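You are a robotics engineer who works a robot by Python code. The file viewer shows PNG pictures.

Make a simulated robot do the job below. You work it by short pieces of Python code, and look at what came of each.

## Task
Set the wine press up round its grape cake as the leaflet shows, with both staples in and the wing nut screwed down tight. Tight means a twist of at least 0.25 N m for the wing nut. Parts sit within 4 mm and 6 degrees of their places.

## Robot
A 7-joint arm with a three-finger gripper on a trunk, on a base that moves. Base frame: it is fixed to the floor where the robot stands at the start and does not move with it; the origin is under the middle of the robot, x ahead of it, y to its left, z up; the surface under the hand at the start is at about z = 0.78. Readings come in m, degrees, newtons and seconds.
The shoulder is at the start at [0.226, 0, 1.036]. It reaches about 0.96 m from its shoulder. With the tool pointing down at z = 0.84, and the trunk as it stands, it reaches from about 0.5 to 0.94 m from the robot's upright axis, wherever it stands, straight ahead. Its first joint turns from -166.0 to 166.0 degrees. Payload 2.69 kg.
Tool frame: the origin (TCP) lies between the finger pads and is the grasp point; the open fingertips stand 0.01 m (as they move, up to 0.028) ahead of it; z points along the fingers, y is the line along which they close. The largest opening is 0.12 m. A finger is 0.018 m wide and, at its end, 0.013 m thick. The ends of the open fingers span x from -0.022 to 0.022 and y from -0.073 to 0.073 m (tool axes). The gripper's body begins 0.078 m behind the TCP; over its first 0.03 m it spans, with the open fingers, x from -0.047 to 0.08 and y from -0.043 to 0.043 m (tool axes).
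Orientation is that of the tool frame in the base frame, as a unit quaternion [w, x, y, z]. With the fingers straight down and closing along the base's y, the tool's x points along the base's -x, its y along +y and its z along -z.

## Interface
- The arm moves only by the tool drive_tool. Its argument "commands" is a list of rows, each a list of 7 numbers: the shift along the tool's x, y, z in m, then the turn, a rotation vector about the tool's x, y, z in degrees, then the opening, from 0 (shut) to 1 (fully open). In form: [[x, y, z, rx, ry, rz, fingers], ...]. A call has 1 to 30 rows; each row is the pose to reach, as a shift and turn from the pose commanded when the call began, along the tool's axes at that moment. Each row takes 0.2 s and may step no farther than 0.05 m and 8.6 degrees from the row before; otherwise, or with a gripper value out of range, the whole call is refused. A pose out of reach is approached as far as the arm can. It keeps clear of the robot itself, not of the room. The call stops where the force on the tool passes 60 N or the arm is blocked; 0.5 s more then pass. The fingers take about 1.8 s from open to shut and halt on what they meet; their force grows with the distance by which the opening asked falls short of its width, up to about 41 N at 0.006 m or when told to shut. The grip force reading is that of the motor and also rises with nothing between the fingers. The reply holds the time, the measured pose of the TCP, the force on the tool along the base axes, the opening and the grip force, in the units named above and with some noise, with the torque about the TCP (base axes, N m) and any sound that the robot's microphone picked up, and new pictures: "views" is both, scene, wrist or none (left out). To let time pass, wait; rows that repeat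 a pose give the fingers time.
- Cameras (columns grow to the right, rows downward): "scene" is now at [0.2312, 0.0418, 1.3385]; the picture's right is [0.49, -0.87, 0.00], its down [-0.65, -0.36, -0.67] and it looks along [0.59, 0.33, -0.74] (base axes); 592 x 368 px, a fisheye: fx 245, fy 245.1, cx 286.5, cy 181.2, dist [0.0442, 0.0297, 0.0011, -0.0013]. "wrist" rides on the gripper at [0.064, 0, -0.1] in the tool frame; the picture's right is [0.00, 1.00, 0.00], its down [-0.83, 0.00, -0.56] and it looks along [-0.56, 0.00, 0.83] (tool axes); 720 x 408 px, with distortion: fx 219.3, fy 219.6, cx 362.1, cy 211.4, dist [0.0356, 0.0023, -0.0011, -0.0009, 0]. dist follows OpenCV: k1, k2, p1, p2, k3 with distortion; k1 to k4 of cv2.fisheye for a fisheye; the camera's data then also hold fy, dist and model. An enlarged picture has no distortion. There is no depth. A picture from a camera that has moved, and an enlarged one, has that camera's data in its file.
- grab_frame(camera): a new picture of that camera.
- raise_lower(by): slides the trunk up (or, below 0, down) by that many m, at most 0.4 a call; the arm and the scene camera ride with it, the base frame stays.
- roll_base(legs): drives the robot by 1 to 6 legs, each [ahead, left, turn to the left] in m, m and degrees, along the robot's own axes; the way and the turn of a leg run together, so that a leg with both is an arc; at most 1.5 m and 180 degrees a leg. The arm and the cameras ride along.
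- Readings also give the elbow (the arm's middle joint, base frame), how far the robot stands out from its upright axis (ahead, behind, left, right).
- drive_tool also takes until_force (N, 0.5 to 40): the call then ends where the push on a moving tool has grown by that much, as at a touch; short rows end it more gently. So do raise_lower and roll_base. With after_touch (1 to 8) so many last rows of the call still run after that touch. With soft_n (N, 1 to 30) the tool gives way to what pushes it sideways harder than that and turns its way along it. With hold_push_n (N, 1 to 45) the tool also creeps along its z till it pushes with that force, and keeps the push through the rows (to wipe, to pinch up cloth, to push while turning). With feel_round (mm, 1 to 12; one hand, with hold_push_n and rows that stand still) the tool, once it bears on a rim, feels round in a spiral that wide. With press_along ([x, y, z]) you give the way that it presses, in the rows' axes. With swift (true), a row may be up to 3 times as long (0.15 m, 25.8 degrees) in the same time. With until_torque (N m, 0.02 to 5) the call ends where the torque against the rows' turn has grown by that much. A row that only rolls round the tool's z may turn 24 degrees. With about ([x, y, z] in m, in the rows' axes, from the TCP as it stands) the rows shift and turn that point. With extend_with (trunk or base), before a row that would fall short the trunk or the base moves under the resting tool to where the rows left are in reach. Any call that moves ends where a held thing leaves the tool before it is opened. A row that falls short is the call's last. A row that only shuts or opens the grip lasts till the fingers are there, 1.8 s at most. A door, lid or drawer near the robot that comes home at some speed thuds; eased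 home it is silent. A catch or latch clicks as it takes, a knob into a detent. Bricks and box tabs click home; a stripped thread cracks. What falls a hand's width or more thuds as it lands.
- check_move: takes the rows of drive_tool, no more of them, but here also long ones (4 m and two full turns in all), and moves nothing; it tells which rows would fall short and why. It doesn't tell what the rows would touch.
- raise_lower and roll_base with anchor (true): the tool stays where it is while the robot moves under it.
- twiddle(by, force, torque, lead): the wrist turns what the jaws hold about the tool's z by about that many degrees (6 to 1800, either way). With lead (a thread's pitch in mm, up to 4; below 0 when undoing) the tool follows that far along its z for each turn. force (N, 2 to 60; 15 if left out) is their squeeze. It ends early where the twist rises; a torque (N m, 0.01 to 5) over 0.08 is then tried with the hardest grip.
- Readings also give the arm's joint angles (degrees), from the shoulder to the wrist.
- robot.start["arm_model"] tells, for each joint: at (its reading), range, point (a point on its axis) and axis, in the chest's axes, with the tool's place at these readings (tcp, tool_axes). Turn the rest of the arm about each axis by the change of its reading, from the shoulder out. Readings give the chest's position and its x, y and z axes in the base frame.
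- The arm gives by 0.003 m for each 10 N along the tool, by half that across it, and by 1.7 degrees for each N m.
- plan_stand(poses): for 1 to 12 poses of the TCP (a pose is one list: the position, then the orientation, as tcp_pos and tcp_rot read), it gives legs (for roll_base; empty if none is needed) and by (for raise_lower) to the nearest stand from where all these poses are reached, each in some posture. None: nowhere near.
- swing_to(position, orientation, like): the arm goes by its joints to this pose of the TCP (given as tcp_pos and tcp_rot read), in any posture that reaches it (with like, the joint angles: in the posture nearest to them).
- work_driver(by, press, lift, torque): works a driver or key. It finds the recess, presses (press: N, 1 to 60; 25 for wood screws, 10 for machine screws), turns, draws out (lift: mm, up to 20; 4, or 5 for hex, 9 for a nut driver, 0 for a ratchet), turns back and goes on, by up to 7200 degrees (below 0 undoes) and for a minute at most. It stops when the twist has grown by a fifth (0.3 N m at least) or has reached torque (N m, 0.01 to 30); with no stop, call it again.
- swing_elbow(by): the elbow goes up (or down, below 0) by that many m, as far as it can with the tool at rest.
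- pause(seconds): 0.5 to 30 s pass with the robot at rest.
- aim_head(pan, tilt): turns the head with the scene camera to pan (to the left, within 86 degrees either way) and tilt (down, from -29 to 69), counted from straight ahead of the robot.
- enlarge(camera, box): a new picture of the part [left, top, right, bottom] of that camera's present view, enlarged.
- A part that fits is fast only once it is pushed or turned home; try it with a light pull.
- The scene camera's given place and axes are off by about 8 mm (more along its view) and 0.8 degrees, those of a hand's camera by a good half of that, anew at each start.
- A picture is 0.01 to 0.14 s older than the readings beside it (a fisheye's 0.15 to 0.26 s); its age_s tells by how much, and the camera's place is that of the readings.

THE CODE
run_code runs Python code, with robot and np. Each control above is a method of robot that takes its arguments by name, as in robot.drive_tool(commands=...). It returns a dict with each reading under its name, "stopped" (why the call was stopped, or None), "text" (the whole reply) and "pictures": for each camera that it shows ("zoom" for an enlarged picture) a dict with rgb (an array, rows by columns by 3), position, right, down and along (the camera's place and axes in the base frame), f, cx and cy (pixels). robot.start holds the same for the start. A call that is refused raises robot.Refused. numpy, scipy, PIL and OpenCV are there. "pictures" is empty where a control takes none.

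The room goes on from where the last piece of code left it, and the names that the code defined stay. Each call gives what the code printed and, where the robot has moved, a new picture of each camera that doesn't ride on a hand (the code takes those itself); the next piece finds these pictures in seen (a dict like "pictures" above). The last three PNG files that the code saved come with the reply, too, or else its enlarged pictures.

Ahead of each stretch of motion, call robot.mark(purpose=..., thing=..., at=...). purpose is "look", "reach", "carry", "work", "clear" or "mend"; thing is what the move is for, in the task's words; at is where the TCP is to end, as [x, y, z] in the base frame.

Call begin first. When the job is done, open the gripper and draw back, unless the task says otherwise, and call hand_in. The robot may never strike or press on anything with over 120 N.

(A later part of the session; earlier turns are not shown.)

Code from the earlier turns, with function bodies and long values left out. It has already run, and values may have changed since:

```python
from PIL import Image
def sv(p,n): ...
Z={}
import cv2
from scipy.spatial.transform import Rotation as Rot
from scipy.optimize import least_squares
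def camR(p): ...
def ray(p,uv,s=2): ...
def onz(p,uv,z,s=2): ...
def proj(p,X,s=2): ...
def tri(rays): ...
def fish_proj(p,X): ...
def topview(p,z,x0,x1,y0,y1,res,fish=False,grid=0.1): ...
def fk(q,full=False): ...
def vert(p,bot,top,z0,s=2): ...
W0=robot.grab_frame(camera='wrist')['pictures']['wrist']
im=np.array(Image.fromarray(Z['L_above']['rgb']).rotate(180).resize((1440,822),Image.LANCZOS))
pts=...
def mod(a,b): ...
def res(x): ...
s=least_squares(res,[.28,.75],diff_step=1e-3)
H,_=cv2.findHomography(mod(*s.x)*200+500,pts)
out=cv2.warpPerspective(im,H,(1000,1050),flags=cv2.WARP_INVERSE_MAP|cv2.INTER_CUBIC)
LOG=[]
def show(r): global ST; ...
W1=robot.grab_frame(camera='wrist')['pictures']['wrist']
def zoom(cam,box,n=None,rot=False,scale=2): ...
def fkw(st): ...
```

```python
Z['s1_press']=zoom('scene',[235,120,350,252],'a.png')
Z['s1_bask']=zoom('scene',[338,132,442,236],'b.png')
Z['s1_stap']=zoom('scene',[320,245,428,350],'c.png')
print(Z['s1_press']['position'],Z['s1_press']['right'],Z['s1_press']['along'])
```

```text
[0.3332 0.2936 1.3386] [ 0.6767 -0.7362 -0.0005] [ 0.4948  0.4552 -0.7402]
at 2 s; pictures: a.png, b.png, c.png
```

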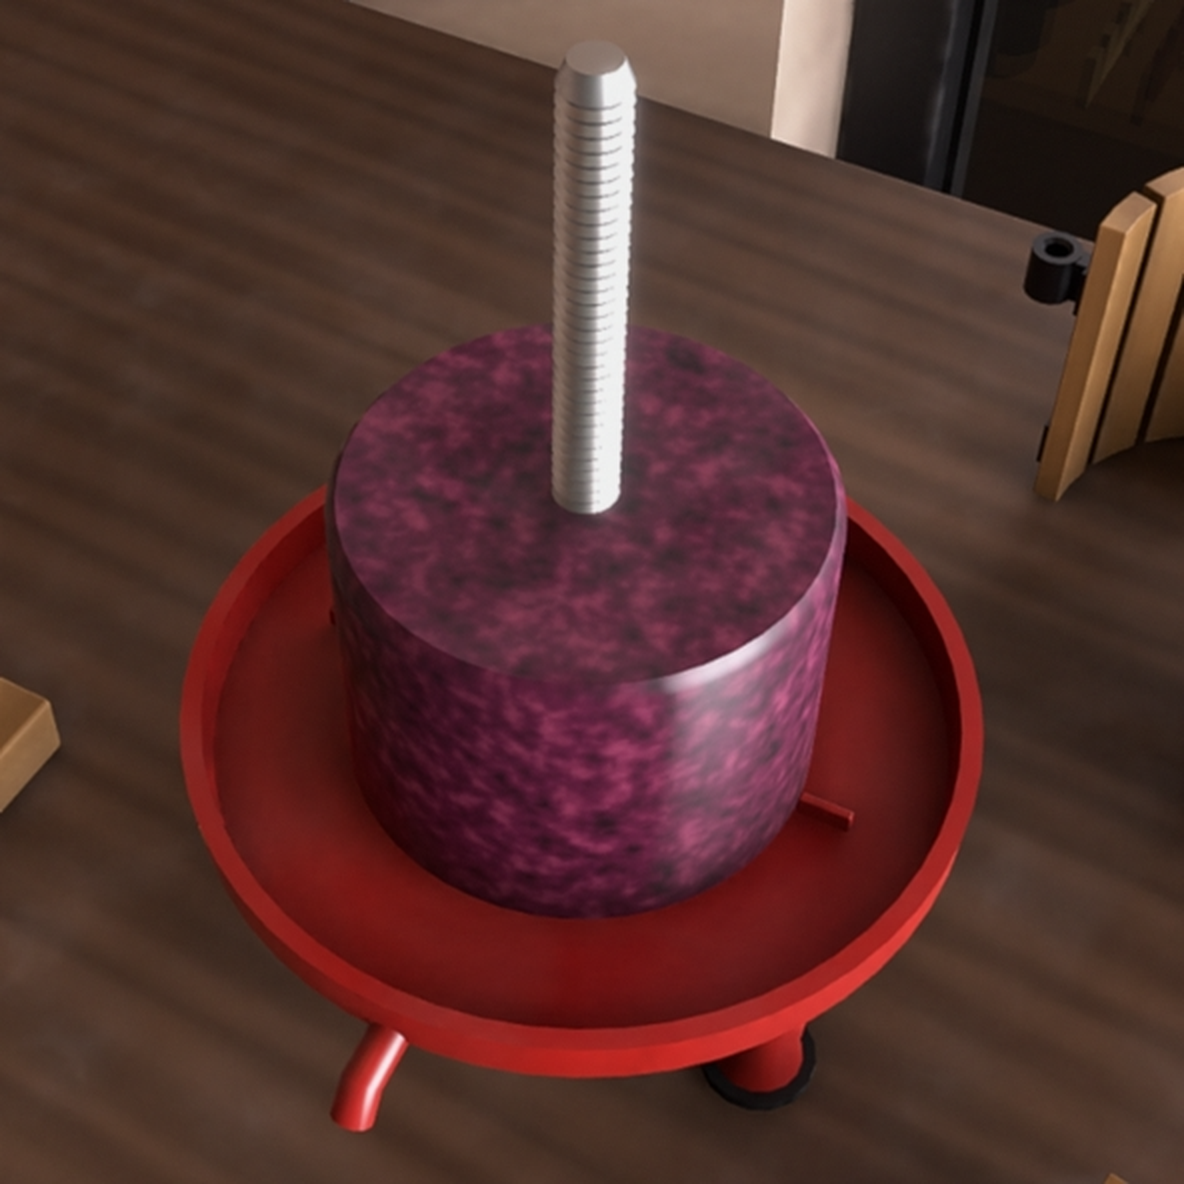

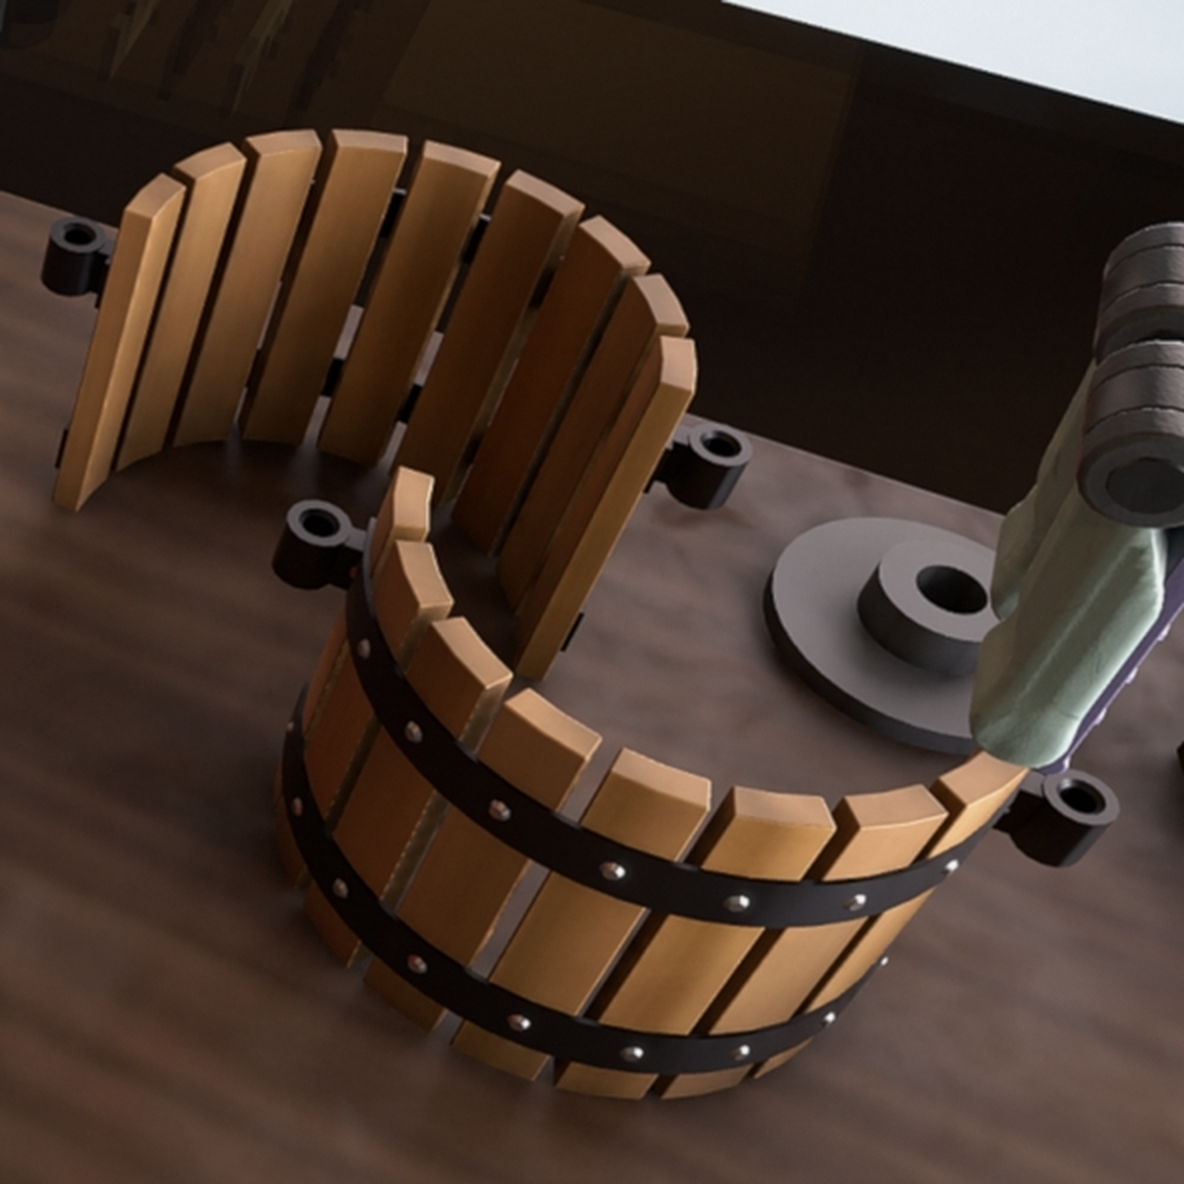

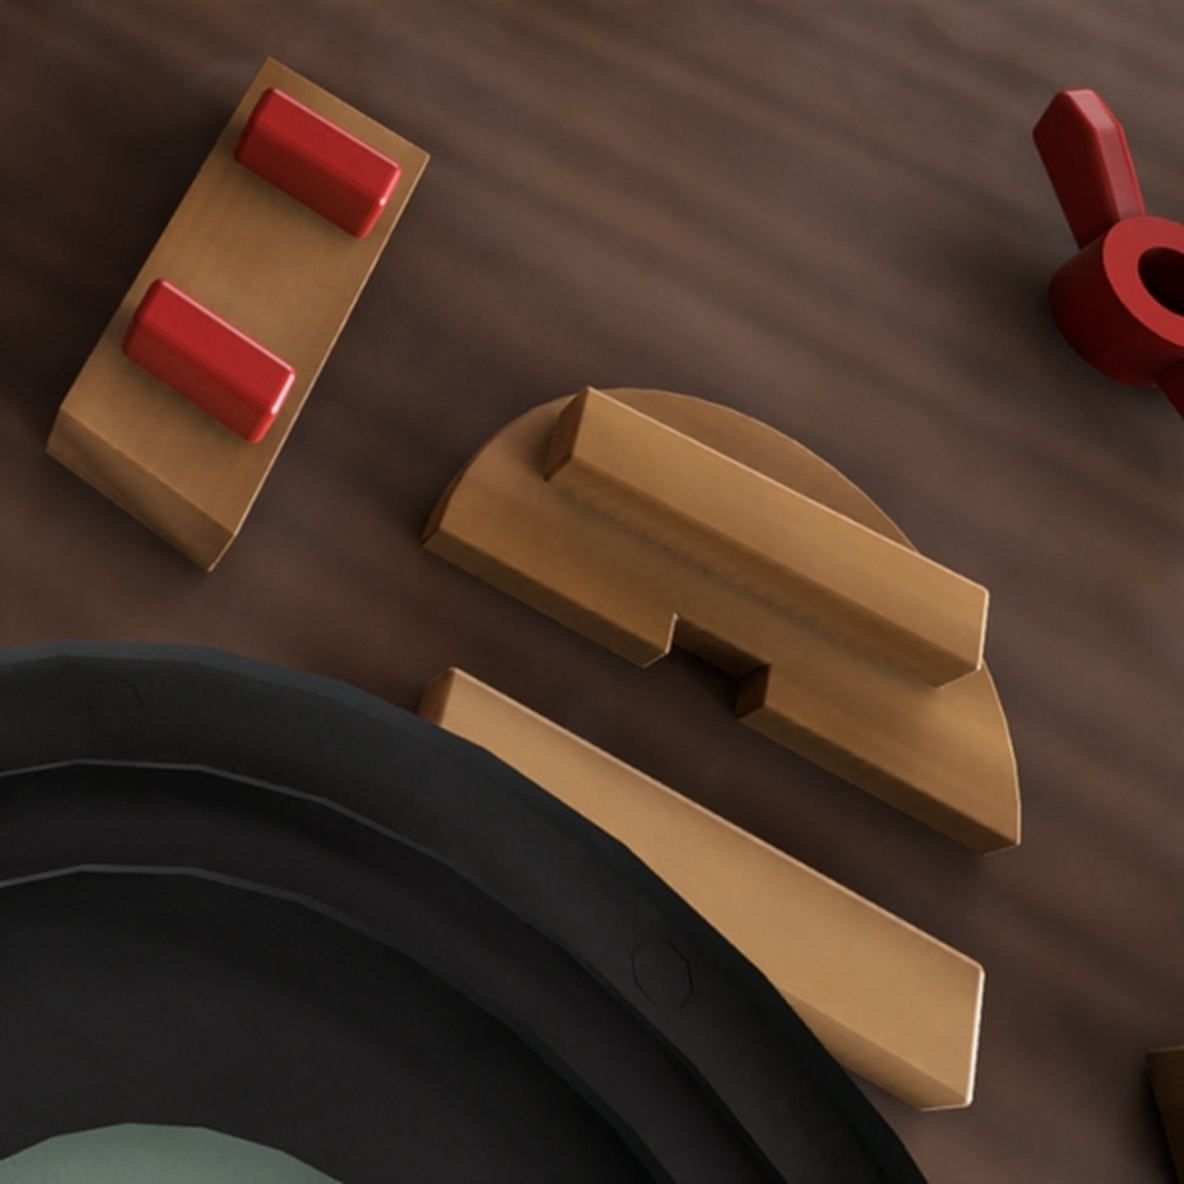

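```python
OBS={}
def ob(name,**kw):
    OBS.setdefault(name,{}).update(kw)
ob('h_nl',stap=(80,546),w_stap=(1275,178),w1_stap=(1322,106),s1_stap=(61,407))
ob('h_nr',stap=(269,614),w_stap=(1035,204),w1_stap=(1067,62),s1_stap=(236,535))
ob('h_fr',stap=(494,254),w_stap=(801,693),w1_stap=(895,745),s1_stap=(430,155))
ob('h_fl',w_stap=(999,676),w1_stap=(1102,775),s1_stap=(269,57))
ob('h_nr_b',stap=(285,700),w_stap=(899,180),w1_stap=(1013,93),s1_stap=(211,572))
ob('h_fr_b',stap=(498,343),w_stap=(698,639),w1_stap=(863,715))
for n,a,b,c,d in [('l_l',(513,589),(704,381),(783,284),(438,529)),('l_r',(1084,727),(131,502),(128,281),(1020,843)),('n_l',(741,651),(461,432),(511,283),(668,651)),('n_r',(838,673),(362,453),(401,281),(764,703)),('ni_l',(757,613),(453,470),(510,339),(676,614)),('ni_r',(851,635),(358,490),(404,338),(771,665))]:
    ob(n,stap=a,w_stap=b,w1_stap=c,s1_stap=d)
ob('A_lo',bask=(102,293),w_bask=(1189,518),s1_bask=(124,209))
ob('A_li',bask=(127,302),w_bask=(1152,521),s1_bask=(150,219))
ob('A_ri',bask=(608,368),w_bask=(527,603),w1_bask=(752,638),s1_bask=(661,384))
ob('A_ro',bask=(638,373),w_bask=(491,607),w1_bask=(722,640),s1_bask=(694,393))
ob('A_li_b',bask=(166,655),s1_bask=(76,511))
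ob('A_ri_b',w1_bask=(691,380),s1_bask=(514,673));ob('A_ro_b',w1_bask=(668,382),s1_bask=(541,681))
ob('eA_r',bask=(686,430),w1_bask=(666,605),s1_bask=(719,443),w_bask=(366,563))
ob('eA_l',bask=(75,342),s1_bask=(77,235),w_bask=(1158,459))
ob('B_lo',bask=(354,469),w1_bask=(980,476),s1_bask=(399,466),w_bask=(857,408))
ob('B_li',bask=(384,471),w1_bask=(947,477),s1_bask=(432,476),w_bask=(818,414))
ob('B_ri',bask=(908,555),w1_bask=(428,473));ob('B_ro',bask=(941,560),w1_bask=(395,473))
ob('eB_r',bask=(976,653),w1_bask=(349,398),s1_bask=(1080,797));ob('eB_l',bask=(299,545),s1_bask=(318,521))
ob('plate',bask=(988,579),w1_bask=(401,569),s1_bask=(952,589))
ob('sp_top',press=(424,89),s1_press=(596,57))
ob('rib',press=(885,821),w_press=(1111,459),w1_press=(509,502),s1_press=(851,815))
LEVEL=[['h_nr_b','h_fr_b','A_li_b','A_ri_b','A_ro_b'],['A_lo','A_li','A_ri','A_ro','B_lo','B_li','B_ri','B_ro'],['h_nl','h_nr','h_fr','h_fl'],['l_l','l_r','n_l','n_r','ni_l','ni_r'],['eA_r','eA_l','eB_r','eB_l']]
CAL={'wrist':np.zeros(6),'scene':np.zeros(6)};DV={};P3={}
def cor(p,cal=None,dv=None):
    c=(cal or CAL)[p['cam']]; d=(DV if dv is None else dv).get((p['cam'],p['st']),np.zeros(6))
    R=camR(p); R2=Rot.from_rotvec(d[3:]).as_matrix()@R@Rot.from_rotvec(c[3:]).as_matrix()
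    q=dict(p); q['position']=p['position']+R@c[:3]+d[:3]; q['right'],q['down'],q['along']=R2.T; return q
def bundle(verbose=True):
    names=[n for n in OBS if len(OBS[n])>1]; views=sorted({v for n in names for v in OBS[n]}); sts=sorted({(Z[v]['cam'],Z[v]['st']) for v in views})
    X0=[tri([ray(cor(Z[v]),uv) for v,uv in OBS[n].items()])[0] for n in names]
    x0=np.concatenate([CAL['wrist'],CAL['scene'],np.zeros(6*len(sts)),np.ravel(X0)])
    byv={v:([i for i,n in enumerate(names) if v in OBS[n]],np.array([OBS[n][v] for n in names if v in OBS[n]],float)) for v in views}
    def un(x): return {'wrist':x[:6],'scene':x[6:12]},{s:x[12+6*i:18+6*i] for i,s in enumerate(sts)},x[12+6*len(sts):].reshape(-1,3)
    def res(x):
        cal,dv,X=un(x);r=[]
        for v,(ii,uv) in byv.items(): r.append(((proj(cor(Z[v],cal,dv),X[ii])-uv)/1.0).ravel())
        r+= [cal['wrist']/np.array([.003]*3+[.006]*3),cal['scene']/np.array([.006,.006,.009]+[.011]*3)]
        for s in sts: r.append(dv[s]/np.array([.0008]*3+[.0015]*3))
        for g in LEVEL:
            z=np.array([X[names.index(n),2] for n in g if n in names]); r.append((z-z.mean())/.0003)
        return np.concatenate(r)
    s=least_squares(res,x0,x_scale=0.001,loss='soft_l1',f_scale=2.5)
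    cal,dv,X=un(s.x);CAL.update(cal);DV.update(dv);P3.update(zip(names,X))
    sd=np.sqrt(np.diag(np.linalg.inv(s.jac.T@s.jac)))
    if verbose:
        print('cal',cal,'sd',sd[:12])
        for k in dv: print(k,dv[k])
        for v,(ii,uv) in byv.items():
            e=np.linalg.norm(proj(cor(Z[v]),X[ii])-uv,axis=1); print(v,'rms %.1f max %.1f'%(np.sqrt((e**2).mean()),e.max()),names[ii[e.argmax()]])
    return sd[12+6*len(sts):].reshape(-1,3)
sd=bundle()
for (n,X),s_ in zip(P3.items(),sd): print(n,X,s_)
```

```text
cal {'wrist': array([ 0.0014, -0.0007, -0.0007, -0.0028, -0.004 ,  0.0009]), 'scene': array([ 0.0068, -0.0019,  0.0063,  0.0004, -0.0001,  0.0021])} sd [0.0028 0.0027 0.0029 0.0023 0.0024 0.0027 0.0026 0.0027 0.0028 0.0023 0.0026 0.0026]
('scene', 0) [ 0.0003 -0.0004  0.0004  0.0004  0.0005  0.    ]
('scene', 1) [-0.0003  0.0002 -0.0004 -0.0002 -0.0006 -0.    ]
('wrist', 0) [-0.0002  0.0002  0.0008  0.0009 -0.0003 -0.0009]
('wrist', 1) [ 0.0001 -0.0001 -0.0008 -0.0011 -0.0001  0.0007]
bask rms 1.3 max 2.1 A_lo
press rms 1.4 max 2.0 rib
s1_bask rms 1.1 max 2.3 eA_l
s1_press rms 1.4 max 1.9 rib
s1_stap rms 1.4 max 2.5 l_l
stap rms 2.3 max 4.8 n_l
w1_bask rms 1.0 max 1.7 eA_r
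w1_press rms 1.2 max 1.2 rib
w1_stap rms 1.0 max 1.6 h_nr_b
w_bask rms 1.3 max 2.3 eA_l
w_press rms 0.5 max 0.5 rib
w_stap rms 0.9 max 1.4 l_r
h_nl [0.5109 0.3393 0.8121] [0.0029 0.0028 0.0032]
h_nr [0.5162 0.2901 0.812 ] [0.0029 0.0028 0.0032]
h_fr [0.6347 0.3029 0.8121] [0.0032 0.003  0.0032]
h_fl [0.6296 0.3519 0.8122] [0.0032 0.003  0.0032]
h_nr_b [0.5165 0.2901 0.7768] [0.0029 0.0028 0.0033]
h_fr_b [0.6346 0.3028 0.7769] [0.0032 0.003  0.0033]
l_l [0.559  0.2525 0.7936] [0.003  0.0029 0.0032]
l_r [0.5899 0.1204 0.7935] [0.0031 0.0029 0.0032]
n_l [0.5717 0.1978 0.7934] [0.003  0.0029 0.0032]
n_r [0.5769 0.1755 0.7932] [0.0031 0.0029 0.0032]
ni_l [0.5812 0.1997 0.7937] [0.0031 0.0029 0.0032]
ni_r [0.5863 0.1777 0.7936] [0.0031 0.0029 0.0032]
A_lo [0.8592 0.5209 0.9006] [0.0039 0.0036 0.0032]
A_li [0.8603 0.5127 0.9004] [0.0039 0.0036 0.0032]
A_ri [0.8937 0.3718 0.901 ] [0.0039 0.0035 0.0031]
A_ro [0.8961 0.3635 0.9009] [0.0039 0.0035 0.0031]
A_li_b [0.8593 0.5118 0.7768] [0.0041 0.0037 0.0033]
A_ri_b [0.8931 0.3719 0.7768] [0.0041 0.0036 0.0033]
A_ro_b [0.896  0.3641 0.7768] [0.0041 0.0036 0.0033]
eA_r [0.9078 0.3528 0.8796] [0.004  0.0035 0.0032]
eA_l [0.8608 0.5348 0.8812] [0.0039 0.0037 0.0032]
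B_lo [0.8167 0.4093 0.9006] [0.0037 0.0034 0.0031]
B_li [0.819  0.401  0.9008] [0.0037 0.0034 0.0031]
B_ri [0.8516 0.2611 0.9007] [0.0038 0.0034 0.0032]
B_ro [0.8536 0.2524 0.9007] [0.0038 0.0034 0.0032]
eB_r [0.8472 0.2373 0.8804] [0.0038 0.0034 0.0032]
eB_l [0.8046 0.4206 0.8802] [0.0037 0.0034 0.0032]
plate [0.9903 0.2838 0.8022] [0.0045 0.0037 0.0035]
sp_top [0.6347 0.5442 1.0682] [0.0033 0.0032 0.0031]
rib [0.6568 0.4614 0.8402] [0.0033 0.0032 0.0032]
at 2 s; pictures: none, as the robot has not moved
```

```python
def circ(c,r,z,n=120,a0=0,a1=360):
    a=np.radians(np.linspace(a0,a1,n)); return np.stack([c[0]+r*np.cos(a),c[1]+r*np.sin(a),np.full(n,z)],1)
def overlay(p,lines,n,s=2,col=(0,255,0),corr=True):
    q=cor(p) if corr else p
    im=np.array(Image.fromarray(p['rgb']).resize((int(p['rgb'].shape[1]*s),int(p['rgb'].shape[0]*s)),Image.LANCZOS))
    for L in lines:
        L=np.atleast_2d(L)
        if ((L-q['position'])@q['along']).min()<0.01: continue
        uv=proj(q,L,s); cv2.polylines(im,[np.round(uv*16).astype(np.int32)],False,col,1,cv2.LINE_AA,4)
    Image.fromarray(im).save(n)
def fitcirc(obs,c0,r0,z0,fixc=False):
    def res(x):
        c=c0 if fixc else x[:2]
        return [np.linalg.norm(onz(cor(Z[v]),uv,x[3])[:2]-c)-x[2] for v,L in obs.items() for uv in L]+[1e-3*(x[0]-c0[0]),1e-3*(x[1]-c0[1])]
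    s=least_squares(res,[*c0,r0,z0],x_scale=.001);return s.x,np.abs(s.fun).max()
C_top={'s1_press':[(335,495),(838,500),(590,676),(440,633),(760,626),(450,351),(720,353)],'press':[(334,580),(787,505),(500,670),(700,621),(640,418)],'w1_press':[(723,680),(830,502),(1120,377),(1245,460),(840,779),(1000,738)]}
C_bot={'s1_press':[(590,917),(400,838),(760,848)],'press':[(600,937),(480,906),(760,892)],'w1_press':[(535,550),(620,388),(760,308)],'w_press':[(1134,510),(1240,338),(1400,227)]}
C_rim={'s1_press':[(180,745),(983,735),(325,485),(847,495),(600,1049)],'press':[(258,845),(999,740),(820,564),(355,671)],'w1_press':[(1137,300),(1060,166),(640,757)],'w_press':[(1180,740),(1400,707)]}
def fitpress():
    c=P3['sp_top'][:2]
    for n,o,z in(('top',C_top,.93),('bot',C_bot,.83),('rim',C_rim,.85)): print(n,fitcirc(o,c,.07,z))
    d=P3['rib'][:2]-c; print('rib r',np.linalg.norm(d),'press yaw',np.degrees(np.arctan2(d[1],d[0]))+90)
fitpress()
print(tri([ray(cor(Z['s1_press']),(586,490)),ray(cor(Z['press']),(564,536))]))
print('spout',tri([ray(cor(Z['s1_press']),(352,1115)),ray(cor(Z['press']),(453,1116))]))
print('rib2',onz(cor(Z['s1_press']),(331,612),.8402))
```

```text
top (array([0.6344, 0.5439, 0.0651, 0.9343]), np.float64(0.0029078912143081642))
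bot (array([0.6342, 0.543 , 0.068 , 0.8349]), np.float64(0.0010299376742377991))
rim (array([0.634 , 0.5431, 0.1166, 0.8492]), np.float64(0.0019795514461500158))
rib r 0.08569588260497328 press yaw 14.93125865108054
(array([0.6332, 0.5429, 0.9349]), [1.2178098504666086e-05, 1.2178098504490212e-05])
spout (array([0.5032, 0.5072, 0.8221]), [0.0003909406428750536, 0.00039094064287520906])
rib2 [0.6102 0.6256 0.8402]
at 2 s; pictures: none, as the robot has not moved
```

```python
from scipy.spatial.transform import Slerp
RD=np.diag([-1.,1,-1])
def Rz(a): return Rot.from_euler('z',a,degrees=True).as_matrix()
def Rt(psi,rx=0,ry=0): return Rz(psi)@RD@Rot.from_rotvec(np.radians([rx,ry,0])).as_matrix()
def q2R(q): return Rot.from_quat([q[1],q[2],q[3],q[0]]).as_matrix()
def R2q(R): x,y,z,w=Rot.from_matrix(R).as_quat(); return [w,x,y,z]
def ang(v): return np.degrees(np.arctan2(v[1],v[0]))
def dirv(a): return np.array([np.cos(np.radians(a)),np.sin(np.radians(a)),0])
UP=np.array([0,0,1.])
CMD={'p':np.array([0.6515,0.2128,1.098]),'R':Rt(13.5),'g':1.0}
def path(wps,blend=0.03,vmax=0.042,wmax=7.8,acc=0.014):
    """wps: (p,R,g[,blend]) ; corner-blended, eased path, as absolute poses"""
    P=[CMD['p']]+[np.array(w[0],float) for w in wps]; Rs=[CMD['R']]+[w[1] for w in wps]; G=[CMD['g']]+[w[2] for w in wps]
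    B=[0]+[(w[3] if len(w)>3 else blend) for w in wps]
    L=[max(np.linalg.norm(P[i+1]-P[i]),np.degrees(Rot.from_matrix(Rs[i].T@Rs[i+1]).magnitude())/wmax*vmax,1e-5) for i in range(len(wps))]
    S=np.r_[0,np.cumsum(L)]; n=len(L)
    b=[0]+[min(B[i],L[i-1]*.5 if i>1 else L[i-1]*.9,L[i]*.5 if i<n-1 else L[i]*.9) for i in range(1,n)]+[0]
    def ramp(x,w): return max(x,0) if (w<=0 or abs(x)>=w) else (x+w)**2/(4*w)
    rv=[Rot.from_matrix(Rs[i].T@Rs[i+1]).as_rotvec() for i in range(n)]
    def at(s):
        p=P[0].copy();R=Rs[0].copy();g=G[0]
        for i in range(n):
            f=(ramp(s-S[i],b[i])-ramp(s-S[i+1],b[i+1]))/L[i]
            p=p+f*(P[i+1]-P[i]);R=R@Rot.from_rotvec(f*rv[i]).as_matrix();g+=f*(G[i+1]-G[i])
        return p,R,float(np.clip(g,0,1))
    N=1
    while True:
        st=np.minimum(vmax,acc*(np.minimum(np.arange(N),np.arange(N)[::-1])+.7))
        if st.sum()>=S[-1]: break
        N+=1
    return [at(s) for s in np.cumsum(st)/st.sum()*S[-1]]
def rows(poses):
    return [[*map(float,CMD['R'].T@(p-CMD['p'])),*map(float,np.degrees(Rot.from_matrix(CMD['R'].T@R).as_rotvec())),float(g)] for p,R,g in poses]
def brief(r):
    global ST
    ST=r; LOG.append({k:v for k,v in r.items() if k!='pictures'})
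    skip=('tcp_rot','trunk','stands','chest axes','head','robot x')
    print(' | '.join(l for l in r['text'].split('\n') if not l.startswith(skip)))
def run(poses,**kw):
    k=int(np.ceil(len(poses)/30)); m=int(np.ceil(len(poses)/k))
    for i in range(0,len(poses),m):
        ch=poses[i:i+m]; r=robot.drive_tool(commands=rows(ch),**kw); brief(r)
        if r['stopped']:
            CMD.update(p=np.array(r['tcp_pos']),R=q2R(r['tcp_rot']) if Rot.from_matrix(CMD['R'].T@ch[-1][1]).magnitude()>.01 else CMD['R'],g=ch[-1][2]); print('STOPPED',r['stopped']); break
        CMD.update(p=ch[-1][0].copy(),R=ch[-1][1].copy(),g=ch[-1][2])
    LOG[-1]['cmd']=dict(CMD)
    print('meas-cmd mm',(np.array(r['tcp_pos'])-CMD['p'])*1e3,'deg',np.degrees(Rot.from_matrix(q2R(r['tcp_rot'])@CMD['R'].T).as_rotvec()))
    return r
def chk(poses):
    ps=poses if len(poses)<=30 else [poses[int(i)] for i in np.linspace(0,len(poses)-1,30)]
    print(len(poses),'rows;',robot.check_move(commands=rows(ps))['text'])
def halfpose(k):
    l=(P3[k+'_lo']+P3[k+'_li'])/2;r=(P3[k+'_ro']+P3[k+'_ri'])/2
    a=ang(l-r)+(-90 if k=='A' else 90); c=(l+r)/2-0.002*dirv(a); return c,a,c+0.0768*dirv(a)
print(halfpose('A'),halfpose('B'))
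cA,aA,apA=halfpose('A')
pp=path([(apA+UP*0.10-0.02*dirv(aA),Rt(aA-90),0.36,0.05),(apA+UP*0.055,Rt(aA-90),0.33)])
chk(pp)
```

```text
(array([0.8754, 0.4418, 0.9007]), np.float64(13.247591486486229), array([0.9501, 0.4594, 0.9007])) (array([0.8372, 0.3314, 0.9007]), np.float64(193.1799664036194), array([0.7624, 0.3139, 0.9007]))
16 rows; every row is in reach
at 2 s; pictures: scene
```

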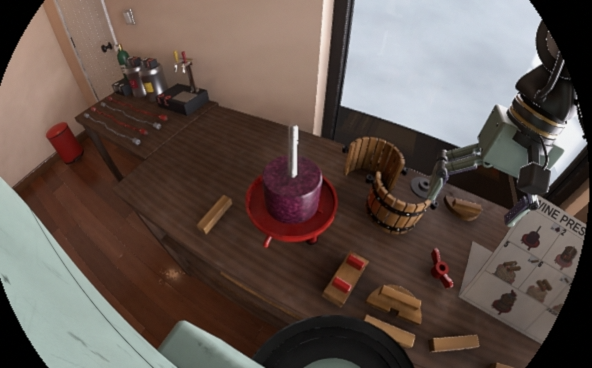

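```python
robot.mark(purpose='reach',thing='basket half',at=list(apA+UP*0.006))
r=run(pp)
W2=robot.grab_frame(camera='wrist')['pictures']['wrist'];Image.fromarray(W2['rgb']).resize((1440,816),Image.LANCZOS).save('a.png')
Z['s2_bask']=zoom('scene',[335,85,445,195],'b.png')
print(W2['position'],fkw(ST))
```

```text
time: 5.8 | tcp_pos: [0.9494, 0.4598, 0.9552] | force: [0.3, -0.1, 0.1] | ft_torque: [-0.02, 0.0, 0.02] | grip_width: 0.0405 | gripper_force: 0.1 | joint angles: [24.6, 107.6, -94.1, 57.9, -72.7, 95.9, -56.2] | elbow: [0.6834, 0.2205, 1.1414] | joints allow a turn about the tool's z of: [230.0, -110.0] | chest position: [0.2413, 0.2292, 1.0358]
meas-cmd mm [-0.7389  0.4333 -0.5157] deg [ 0.1423  0.1796 -0.0125]
[0.9331 0.5215 1.0544] (array([0.95  , 0.4601, 0.9543]), array([[-0.23  ,  0.9732, -0.0026],
       [ 0.9732,  0.23  ,  0.0025],
       [ 0.003 , -0.002 , -1.    ]]))
at 6 s; pictures: scene, a.png, b.png
```

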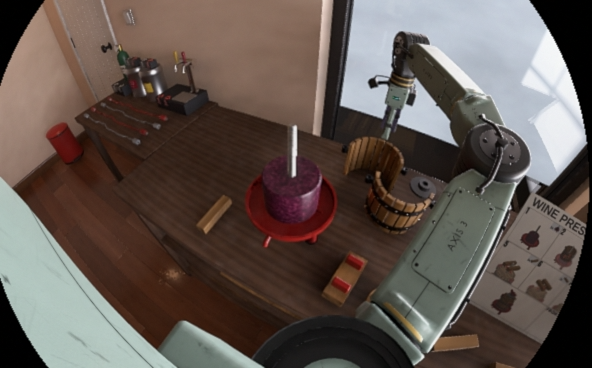

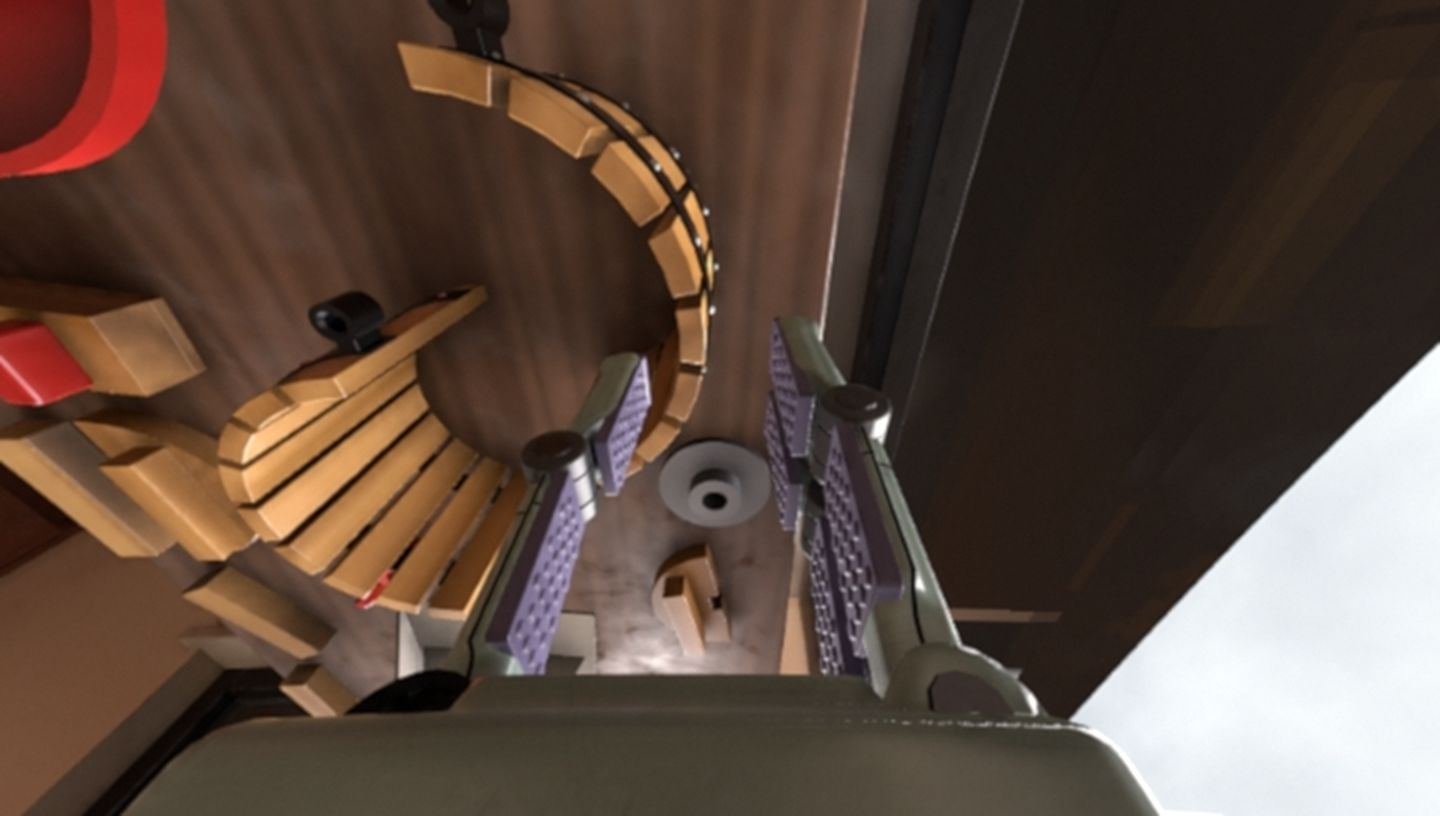

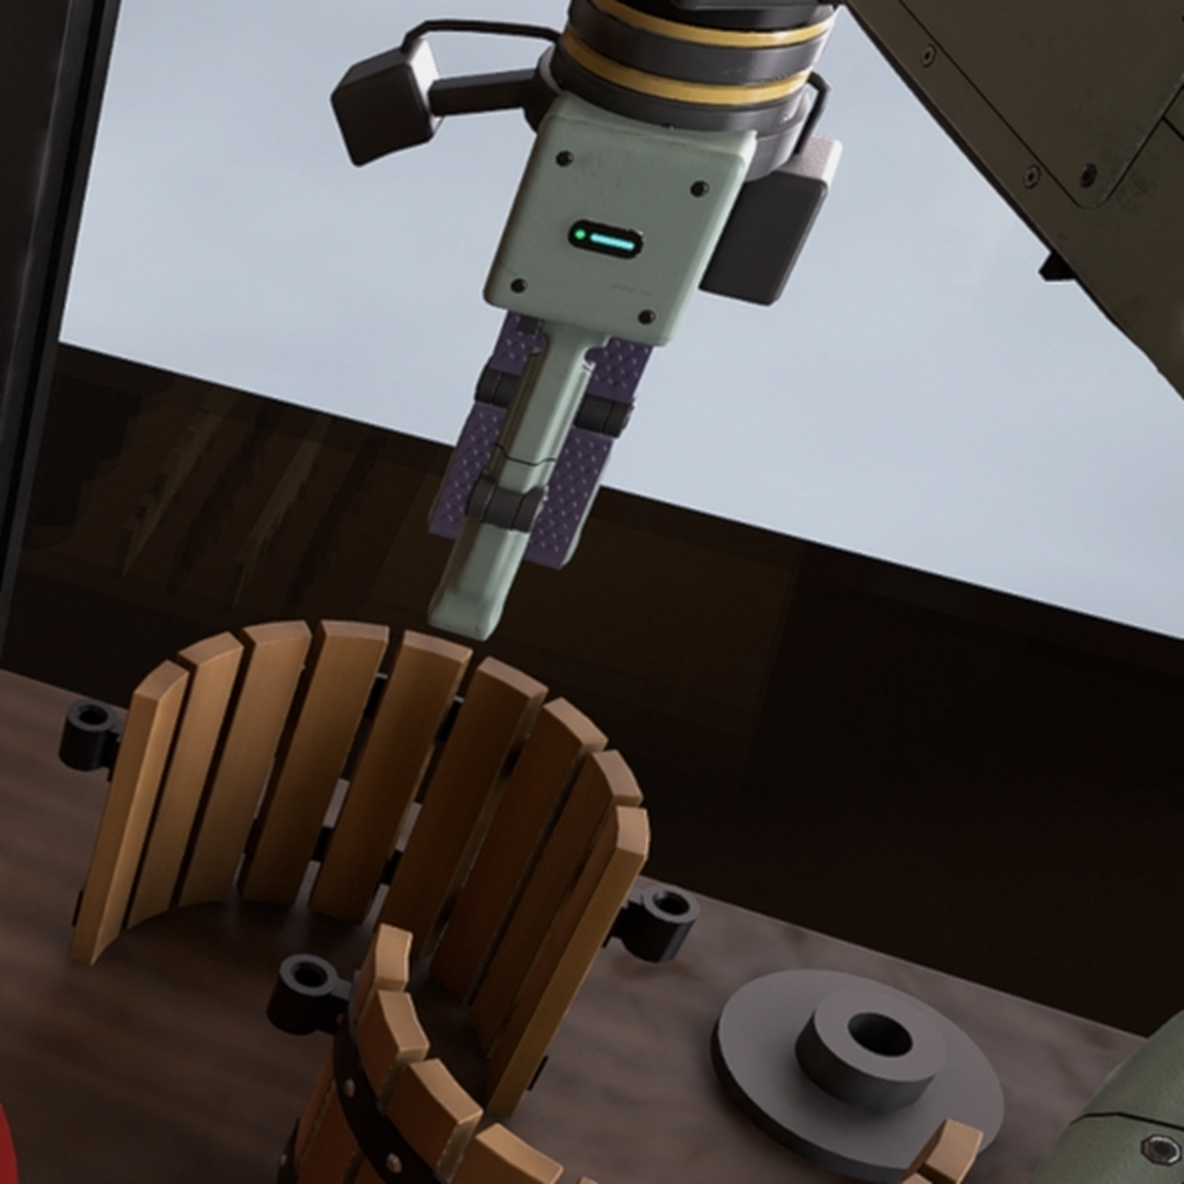

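```python
Z['w2_a']=zoom('wrist',[50,10,370,210],'a.png')
Z['w2_f']=zoom('wrist',[270,150,450,275],'b.png')
Z['w2_l']=zoom('wrist',[300,215,410,335],'c.png')
```

```text
at 6 s; pictures: a.png, b.png, c.png
```

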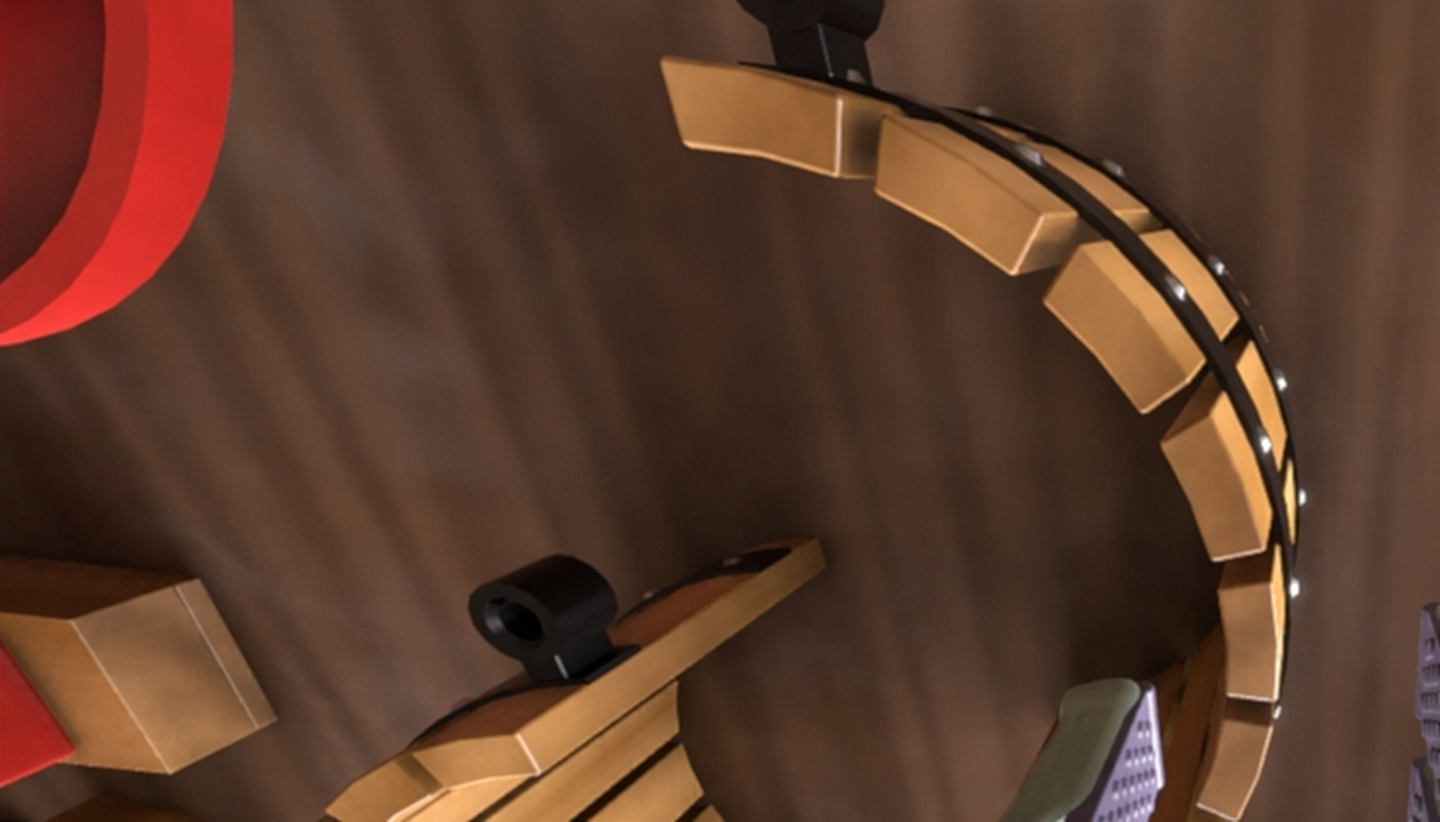

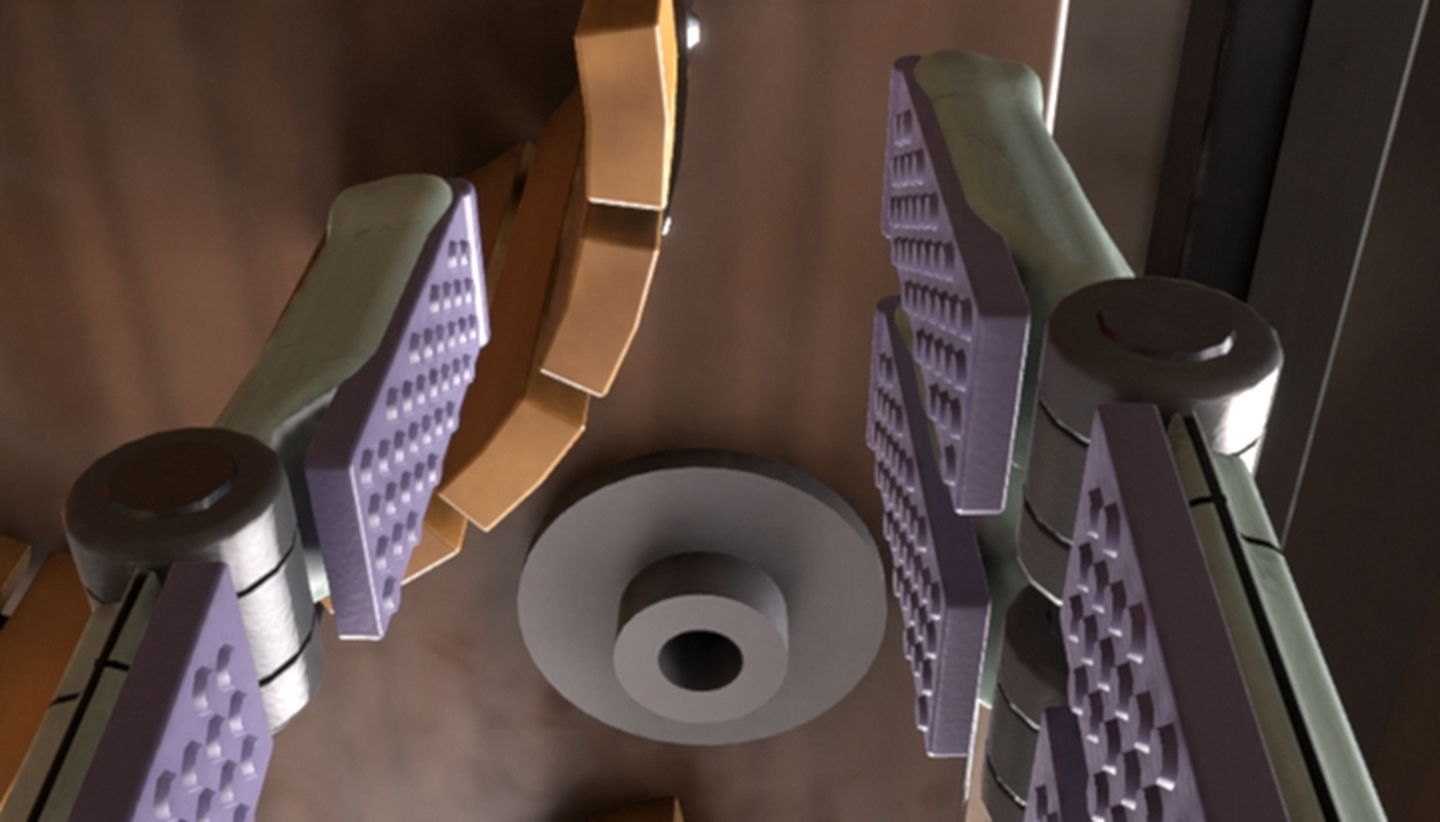

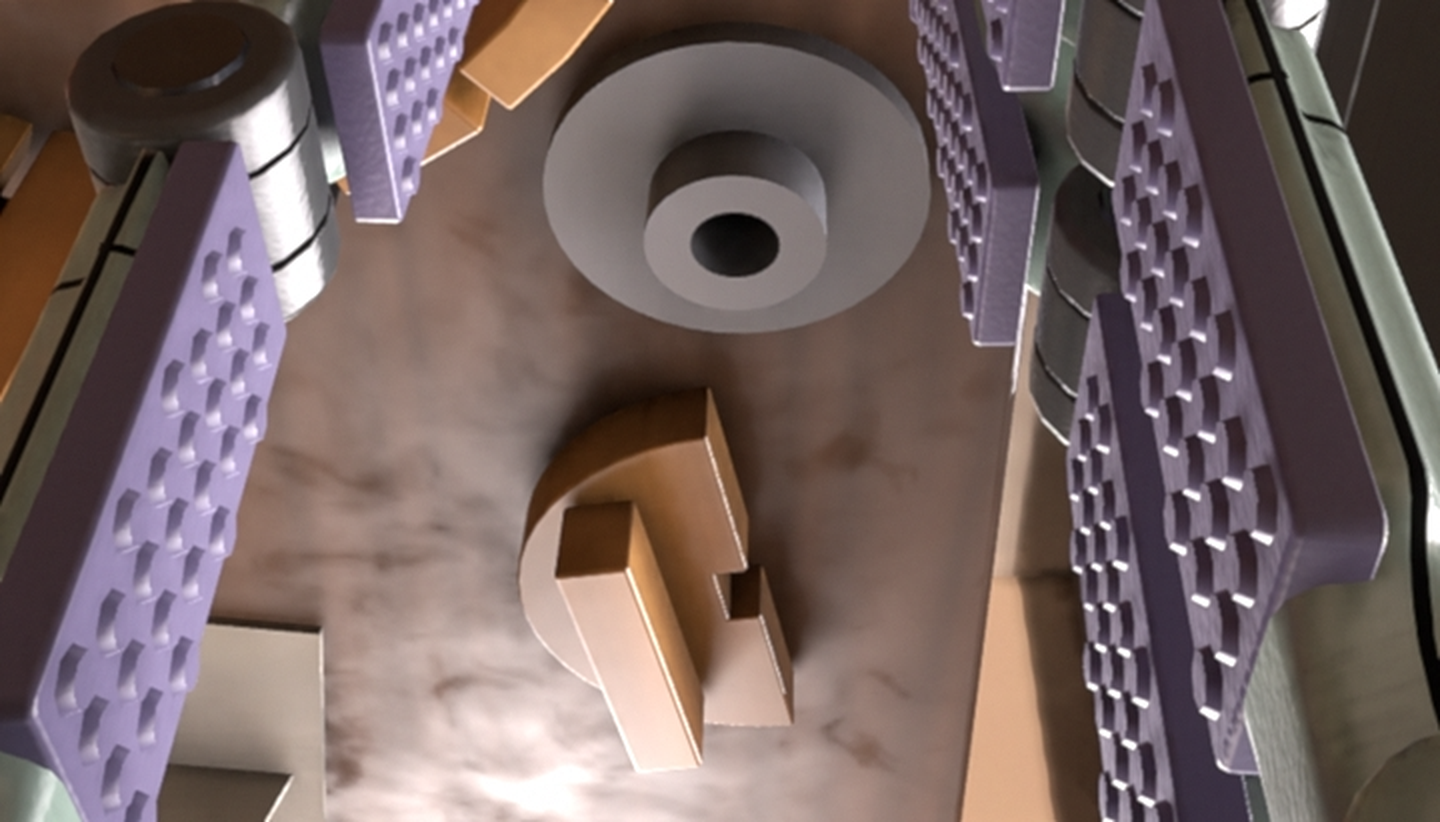

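```python
for n,uv in dict(A_lo=(661,57),A_li=(684,146),B_lo=(516,734),B_li=(538,773),eB_l=(511,621),h_fl=(74,621),h_fr=(171,773),h_fr_b=(276,719)).items(): ob(n,w2_a=uv)
ob('A5_il',w2_f=(575,37),s1_bask=(421,155));ob('A5_ol',w2_f=(657,24),s1_bask=(428,141));ob('A5_ir',w2_f=(589,201),s1_bask=(493,176));ob('A5_or',w2_f=(663,209),s1_bask=(501,162))
LEVEL[1]+=['A5_il','A5_ol','A5_ir','A5_or']
ob('plate',w2_f=(700,660))
ob('f_l',w2_l=(706,436),nut=(493,252),w1_bask=(209,541));ob('f_r',w2_l=(793,724),nut=(941,276));LEVEL[3]+=['f_l','f_r']
sd=bundle()
for (n,X),s_ in zip(P3.items(),sd): print(n,X,s_)
fitpress(); print(halfpose('A'),halfpose('B'))
# wrist camera in the tool frame
print(CMD['R'].T@(W2['position']-CMD['p']),CMD['R'].T@camR(W2))
print(Rt(13.5).T@(W1['position']-[0.6515,0.2128,1.098]),Rt(13.5).T@camR(W1))
print(RD.T@(W0['position']-[0.5212,-0.1108,1.098]),RD.T@camR(W0))
```

```text
cal {'wrist': array([ 0.0066, -0.0042, -0.0034, -0.0035, -0.0042, -0.002 ]), 'scene': array([ 0.0015,  0.0003,  0.0062,  0.0005, -0.0009, -0.0009])} sd [0.0011 0.002  0.0027 0.0012 0.0015 0.0018 0.0016 0.0025 0.0027 0.0015 0.0019 0.0019]
('scene', 0) [ 0.0004 -0.0002  0.0006  0.0001  0.0004 -0.0002]
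('scene', 1) [-0.0004  0.0001 -0.0007 -0.     -0.0004  0.0002]
('wrist', 0) [-0.0002  0.0001  0.0004  0.0009 -0.0006 -0.0005]
('wrist', 1) [-0.0002 -0.0001 -0.0016 -0.001   0.0001  0.0011]
('wrist', 2) [ 0.0003  0.0001  0.001  -0.0001  0.0003 -0.0007]
bask rms 1.5 max 2.4 A_li
nut rms 0.5 max 0.7 f_l
press rms 1.4 max 1.9 rib
s1_bask rms 1.5 max 2.9 A_li
s1_press rms 1.3 max 1.9 rib
s1_stap rms 1.4 max 2.5 l_l
stap rms 2.3 max 4.9 n_l
w1_bask rms 1.1 max 2.0 B_lo
w1_press rms 1.1 max 1.1 rib
w1_stap rms 1.0 max 1.7 h_nr_b
w2_a rms 1.2 max 2.1 A_li
w2_f rms 0.6 max 0.8 A5_il
w2_l rms 0.5 max 0.6 f_r
w_bask rms 1.5 max 2.2 A_lo
w_press rms 0.5 max 0.5 rib
w_stap rms 1.0 max 1.4 l_r
h_nl [0.5054 0.3419 0.8131] [0.0013 0.0012 0.0033]
h_nr [0.5108 0.2929 0.813 ] [0.0012 0.0012 0.0033]
h_fr [0.6288 0.306  0.8132] [0.0011 0.0011 0.0033]
h_fl [0.6236 0.3548 0.8131] [0.0011 0.0012 0.0033]
h_nr_b [0.5111 0.2928 0.7781] [0.0012 0.0012 0.0033]
h_fr_b [0.6285 0.3058 0.7783] [0.0011 0.0011 0.0033]
l_l [0.5535 0.2556 0.7949] [0.0012 0.0011 0.0033]
l_r [0.5847 0.1242 0.7949] [0.0011 0.0011 0.0033]
n_l [0.5663 0.2012 0.7948] [0.0011 0.0011 0.0033]
n_r [0.5715 0.179  0.7945] [0.0011 0.0011 0.0033]
ni_l [0.5757 0.203  0.795 ] [0.0011 0.0011 0.0033]
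ni_r [0.5809 0.1812 0.7949] [0.0011 0.0011 0.0033]
A_lo [0.8511 0.5236 0.9015] [0.0011 0.0013 0.0033]
A_li [0.8524 0.5147 0.9014] [0.0011 0.0013 0.0033]
A_ri [0.8862 0.3754 0.9019] [0.001  0.0011 0.0033]
A_ro [0.8886 0.3671 0.9018] [0.001  0.001  0.0033]
A_li_b [0.8517 0.5145 0.7781] [0.0013 0.0014 0.0033]
A_ri_b [0.8859 0.3754 0.7781] [0.0011 0.0011 0.0033]
A_ro_b [0.8888 0.3677 0.7781] [0.0011 0.0011 0.0033]
eA_r [0.9004 0.3565 0.8806] [0.001  0.001  0.0033]
eA_l [0.8529 0.5375 0.882 ] [0.0012 0.0014 0.0033]
B_lo [0.8093 0.4123 0.9016] [0.001  0.0011 0.0033]
B_li [0.8116 0.4041 0.9017] [0.001  0.0011 0.0033]
B_ri [0.8447 0.2651 0.9016] [0.001  0.0009 0.0033]
B_ro [0.8468 0.2564 0.9016] [0.001  0.0009 0.0033]
eB_r [0.8405 0.2414 0.8813] [0.001  0.0009 0.0033]
eB_l [0.7971 0.4238 0.8811] [0.0011 0.0011 0.0033]
plate [0.9856 0.2885 0.8014] [0.0009 0.001  0.0033]
sp_top [0.6276 0.5462 1.0681] [0.0016 0.0016 0.0033]
rib [0.6502 0.4638 0.8411] [0.0012 0.0013 0.0033]
A5_il [0.9333 0.4708 0.9019] [0.0011 0.0012 0.0033]
A5_ol [0.9418 0.474  0.9013] [0.0011 0.0012 0.0033]
A5_ir [0.9384 0.4514 0.9016] [0.001  0.0012 0.0033]
A5_or [0.947  0.4525 0.9015] [0.001  0.0012 0.0033]
f_l [0.9947 0.2139 0.7946] [0.0009 0.0009 0.0033]
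f_r [1.0486 0.0903 0.795 ] [0.001  0.0009 0.0033]
top (array([0.6276, 0.546 , 0.0647, 0.9346]), np.float64(0.0028105014895880923))
bot (array([0.6275, 0.545 , 0.0676, 0.8356]), np.float64(0.0010582231529596836))
rim (array([0.6274, 0.5451, 0.1161, 0.8497]), np.float64(0.001961528780213051))
rib r 0.08542051983173836 press yaw 15.349032655864406
(array([0.8676, 0.4447, 0.9016]), np.float64(13.557040183392857), array([0.9423, 0.4627, 0.9016])) (array([0.83  , 0.3349, 0.9016]), np.float64(193.4867187168017), array([0.7554, 0.317 , 0.9016]))
[ 0.0644 -0.0023 -0.0987] [[ 0.0045 -0.8329 -0.5535]
 [ 0.9999  0.0053  0.0002]
 [ 0.0027 -0.5535  0.8328]]
[ 0.0653 -0.0011 -0.1003] [[ 0.0025 -0.8307 -0.5566]
 [ 1.      0.0012  0.0028]
 [-0.0018 -0.5567  0.8307]]
[ 0.0637 -0.0006 -0.0979] [[ 0.004  -0.8316 -0.5555]
 [ 1.      0.0029  0.0028]
 [-0.0007 -0.5555  0.8316]]
at 6 s; pictures: none, as the robot has not moved
```

```python
def intool(p,pose=None):
    pose=pose or CMD
    q=cor(p); o=dict(q); o['position']=pose['R'].T@(q['position']-pose['p']); o['right'],o['down'],o['along']=(pose['R'].T@camR(q)).T; return o
ct=intool(Z['w2_f']); print(ct['position'])
uv=np.array([(472,185),(490,343),(892,66),(882,236),(875,303),(866,443),(350,466),(383,638),(975,312),(957,512),(945,603),(928,755)],float)
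def res(x):
    w=0.02025+x[5]
    X=np.array([(.009,-w,.027),(-.009,-w,.027),(.022,w,.027),(.004,w,.027),(-.004,w,.027),(-.022,w,.027)]); X2=X.copy();X2[:,2]=x[3];X2[:,1]*=x[4]
    c=dict(ct);c['position']=x[:3]; return np.r_[(proj(c,np.r_[X,X2])-uv).ravel(),x[5]*2e3]
s=least_squares(res,[*ct['position'],0,1,0]);print(s.x,s.fun)
# thumb tip from scene
print(tri([ray(intool(Z['s2_bask']),(428,530)),ray(ct,(892,66))]),tri([ray(intool(Z['s2_bask']),(562,569)),ray(ct,(866,443))]))
print('knuckle',tri([ray(intool(Z['s2_bask']),(472,492)),ray(ct,(168,478))]))
```

```text
[ 0.0698  0.0045 -0.1002]
[ 0.0722  0.0063 -0.1062 -0.0196  1.0934  0.0004] [ 1.9704  3.2139  0.091  -1.8685  0.3231  0.5305 -0.9557 -0.7055  1.5054  0.2089  1.1993 -0.5442 -0.2965 -5.6462 -1.2485  2.4667  1.9164  0.1313 -3.0486
  5.9603  0.0365 -5.1382 -0.6878  1.7198  0.7601]
(array([0.0228, 0.0179, 0.0289]), [0.001575649798187387, 0.001575649798187416]) (array([-0.0204,  0.0179,  0.0291]), [0.0011106402901622985, 0.0011106402901622965])
knuckle (array([ 0.0115, -0.0348, -0.0204]), [0.001236447815812547, 0.0012364478158125494])
at 6 s; pictures: none, as the robot has not moved
```

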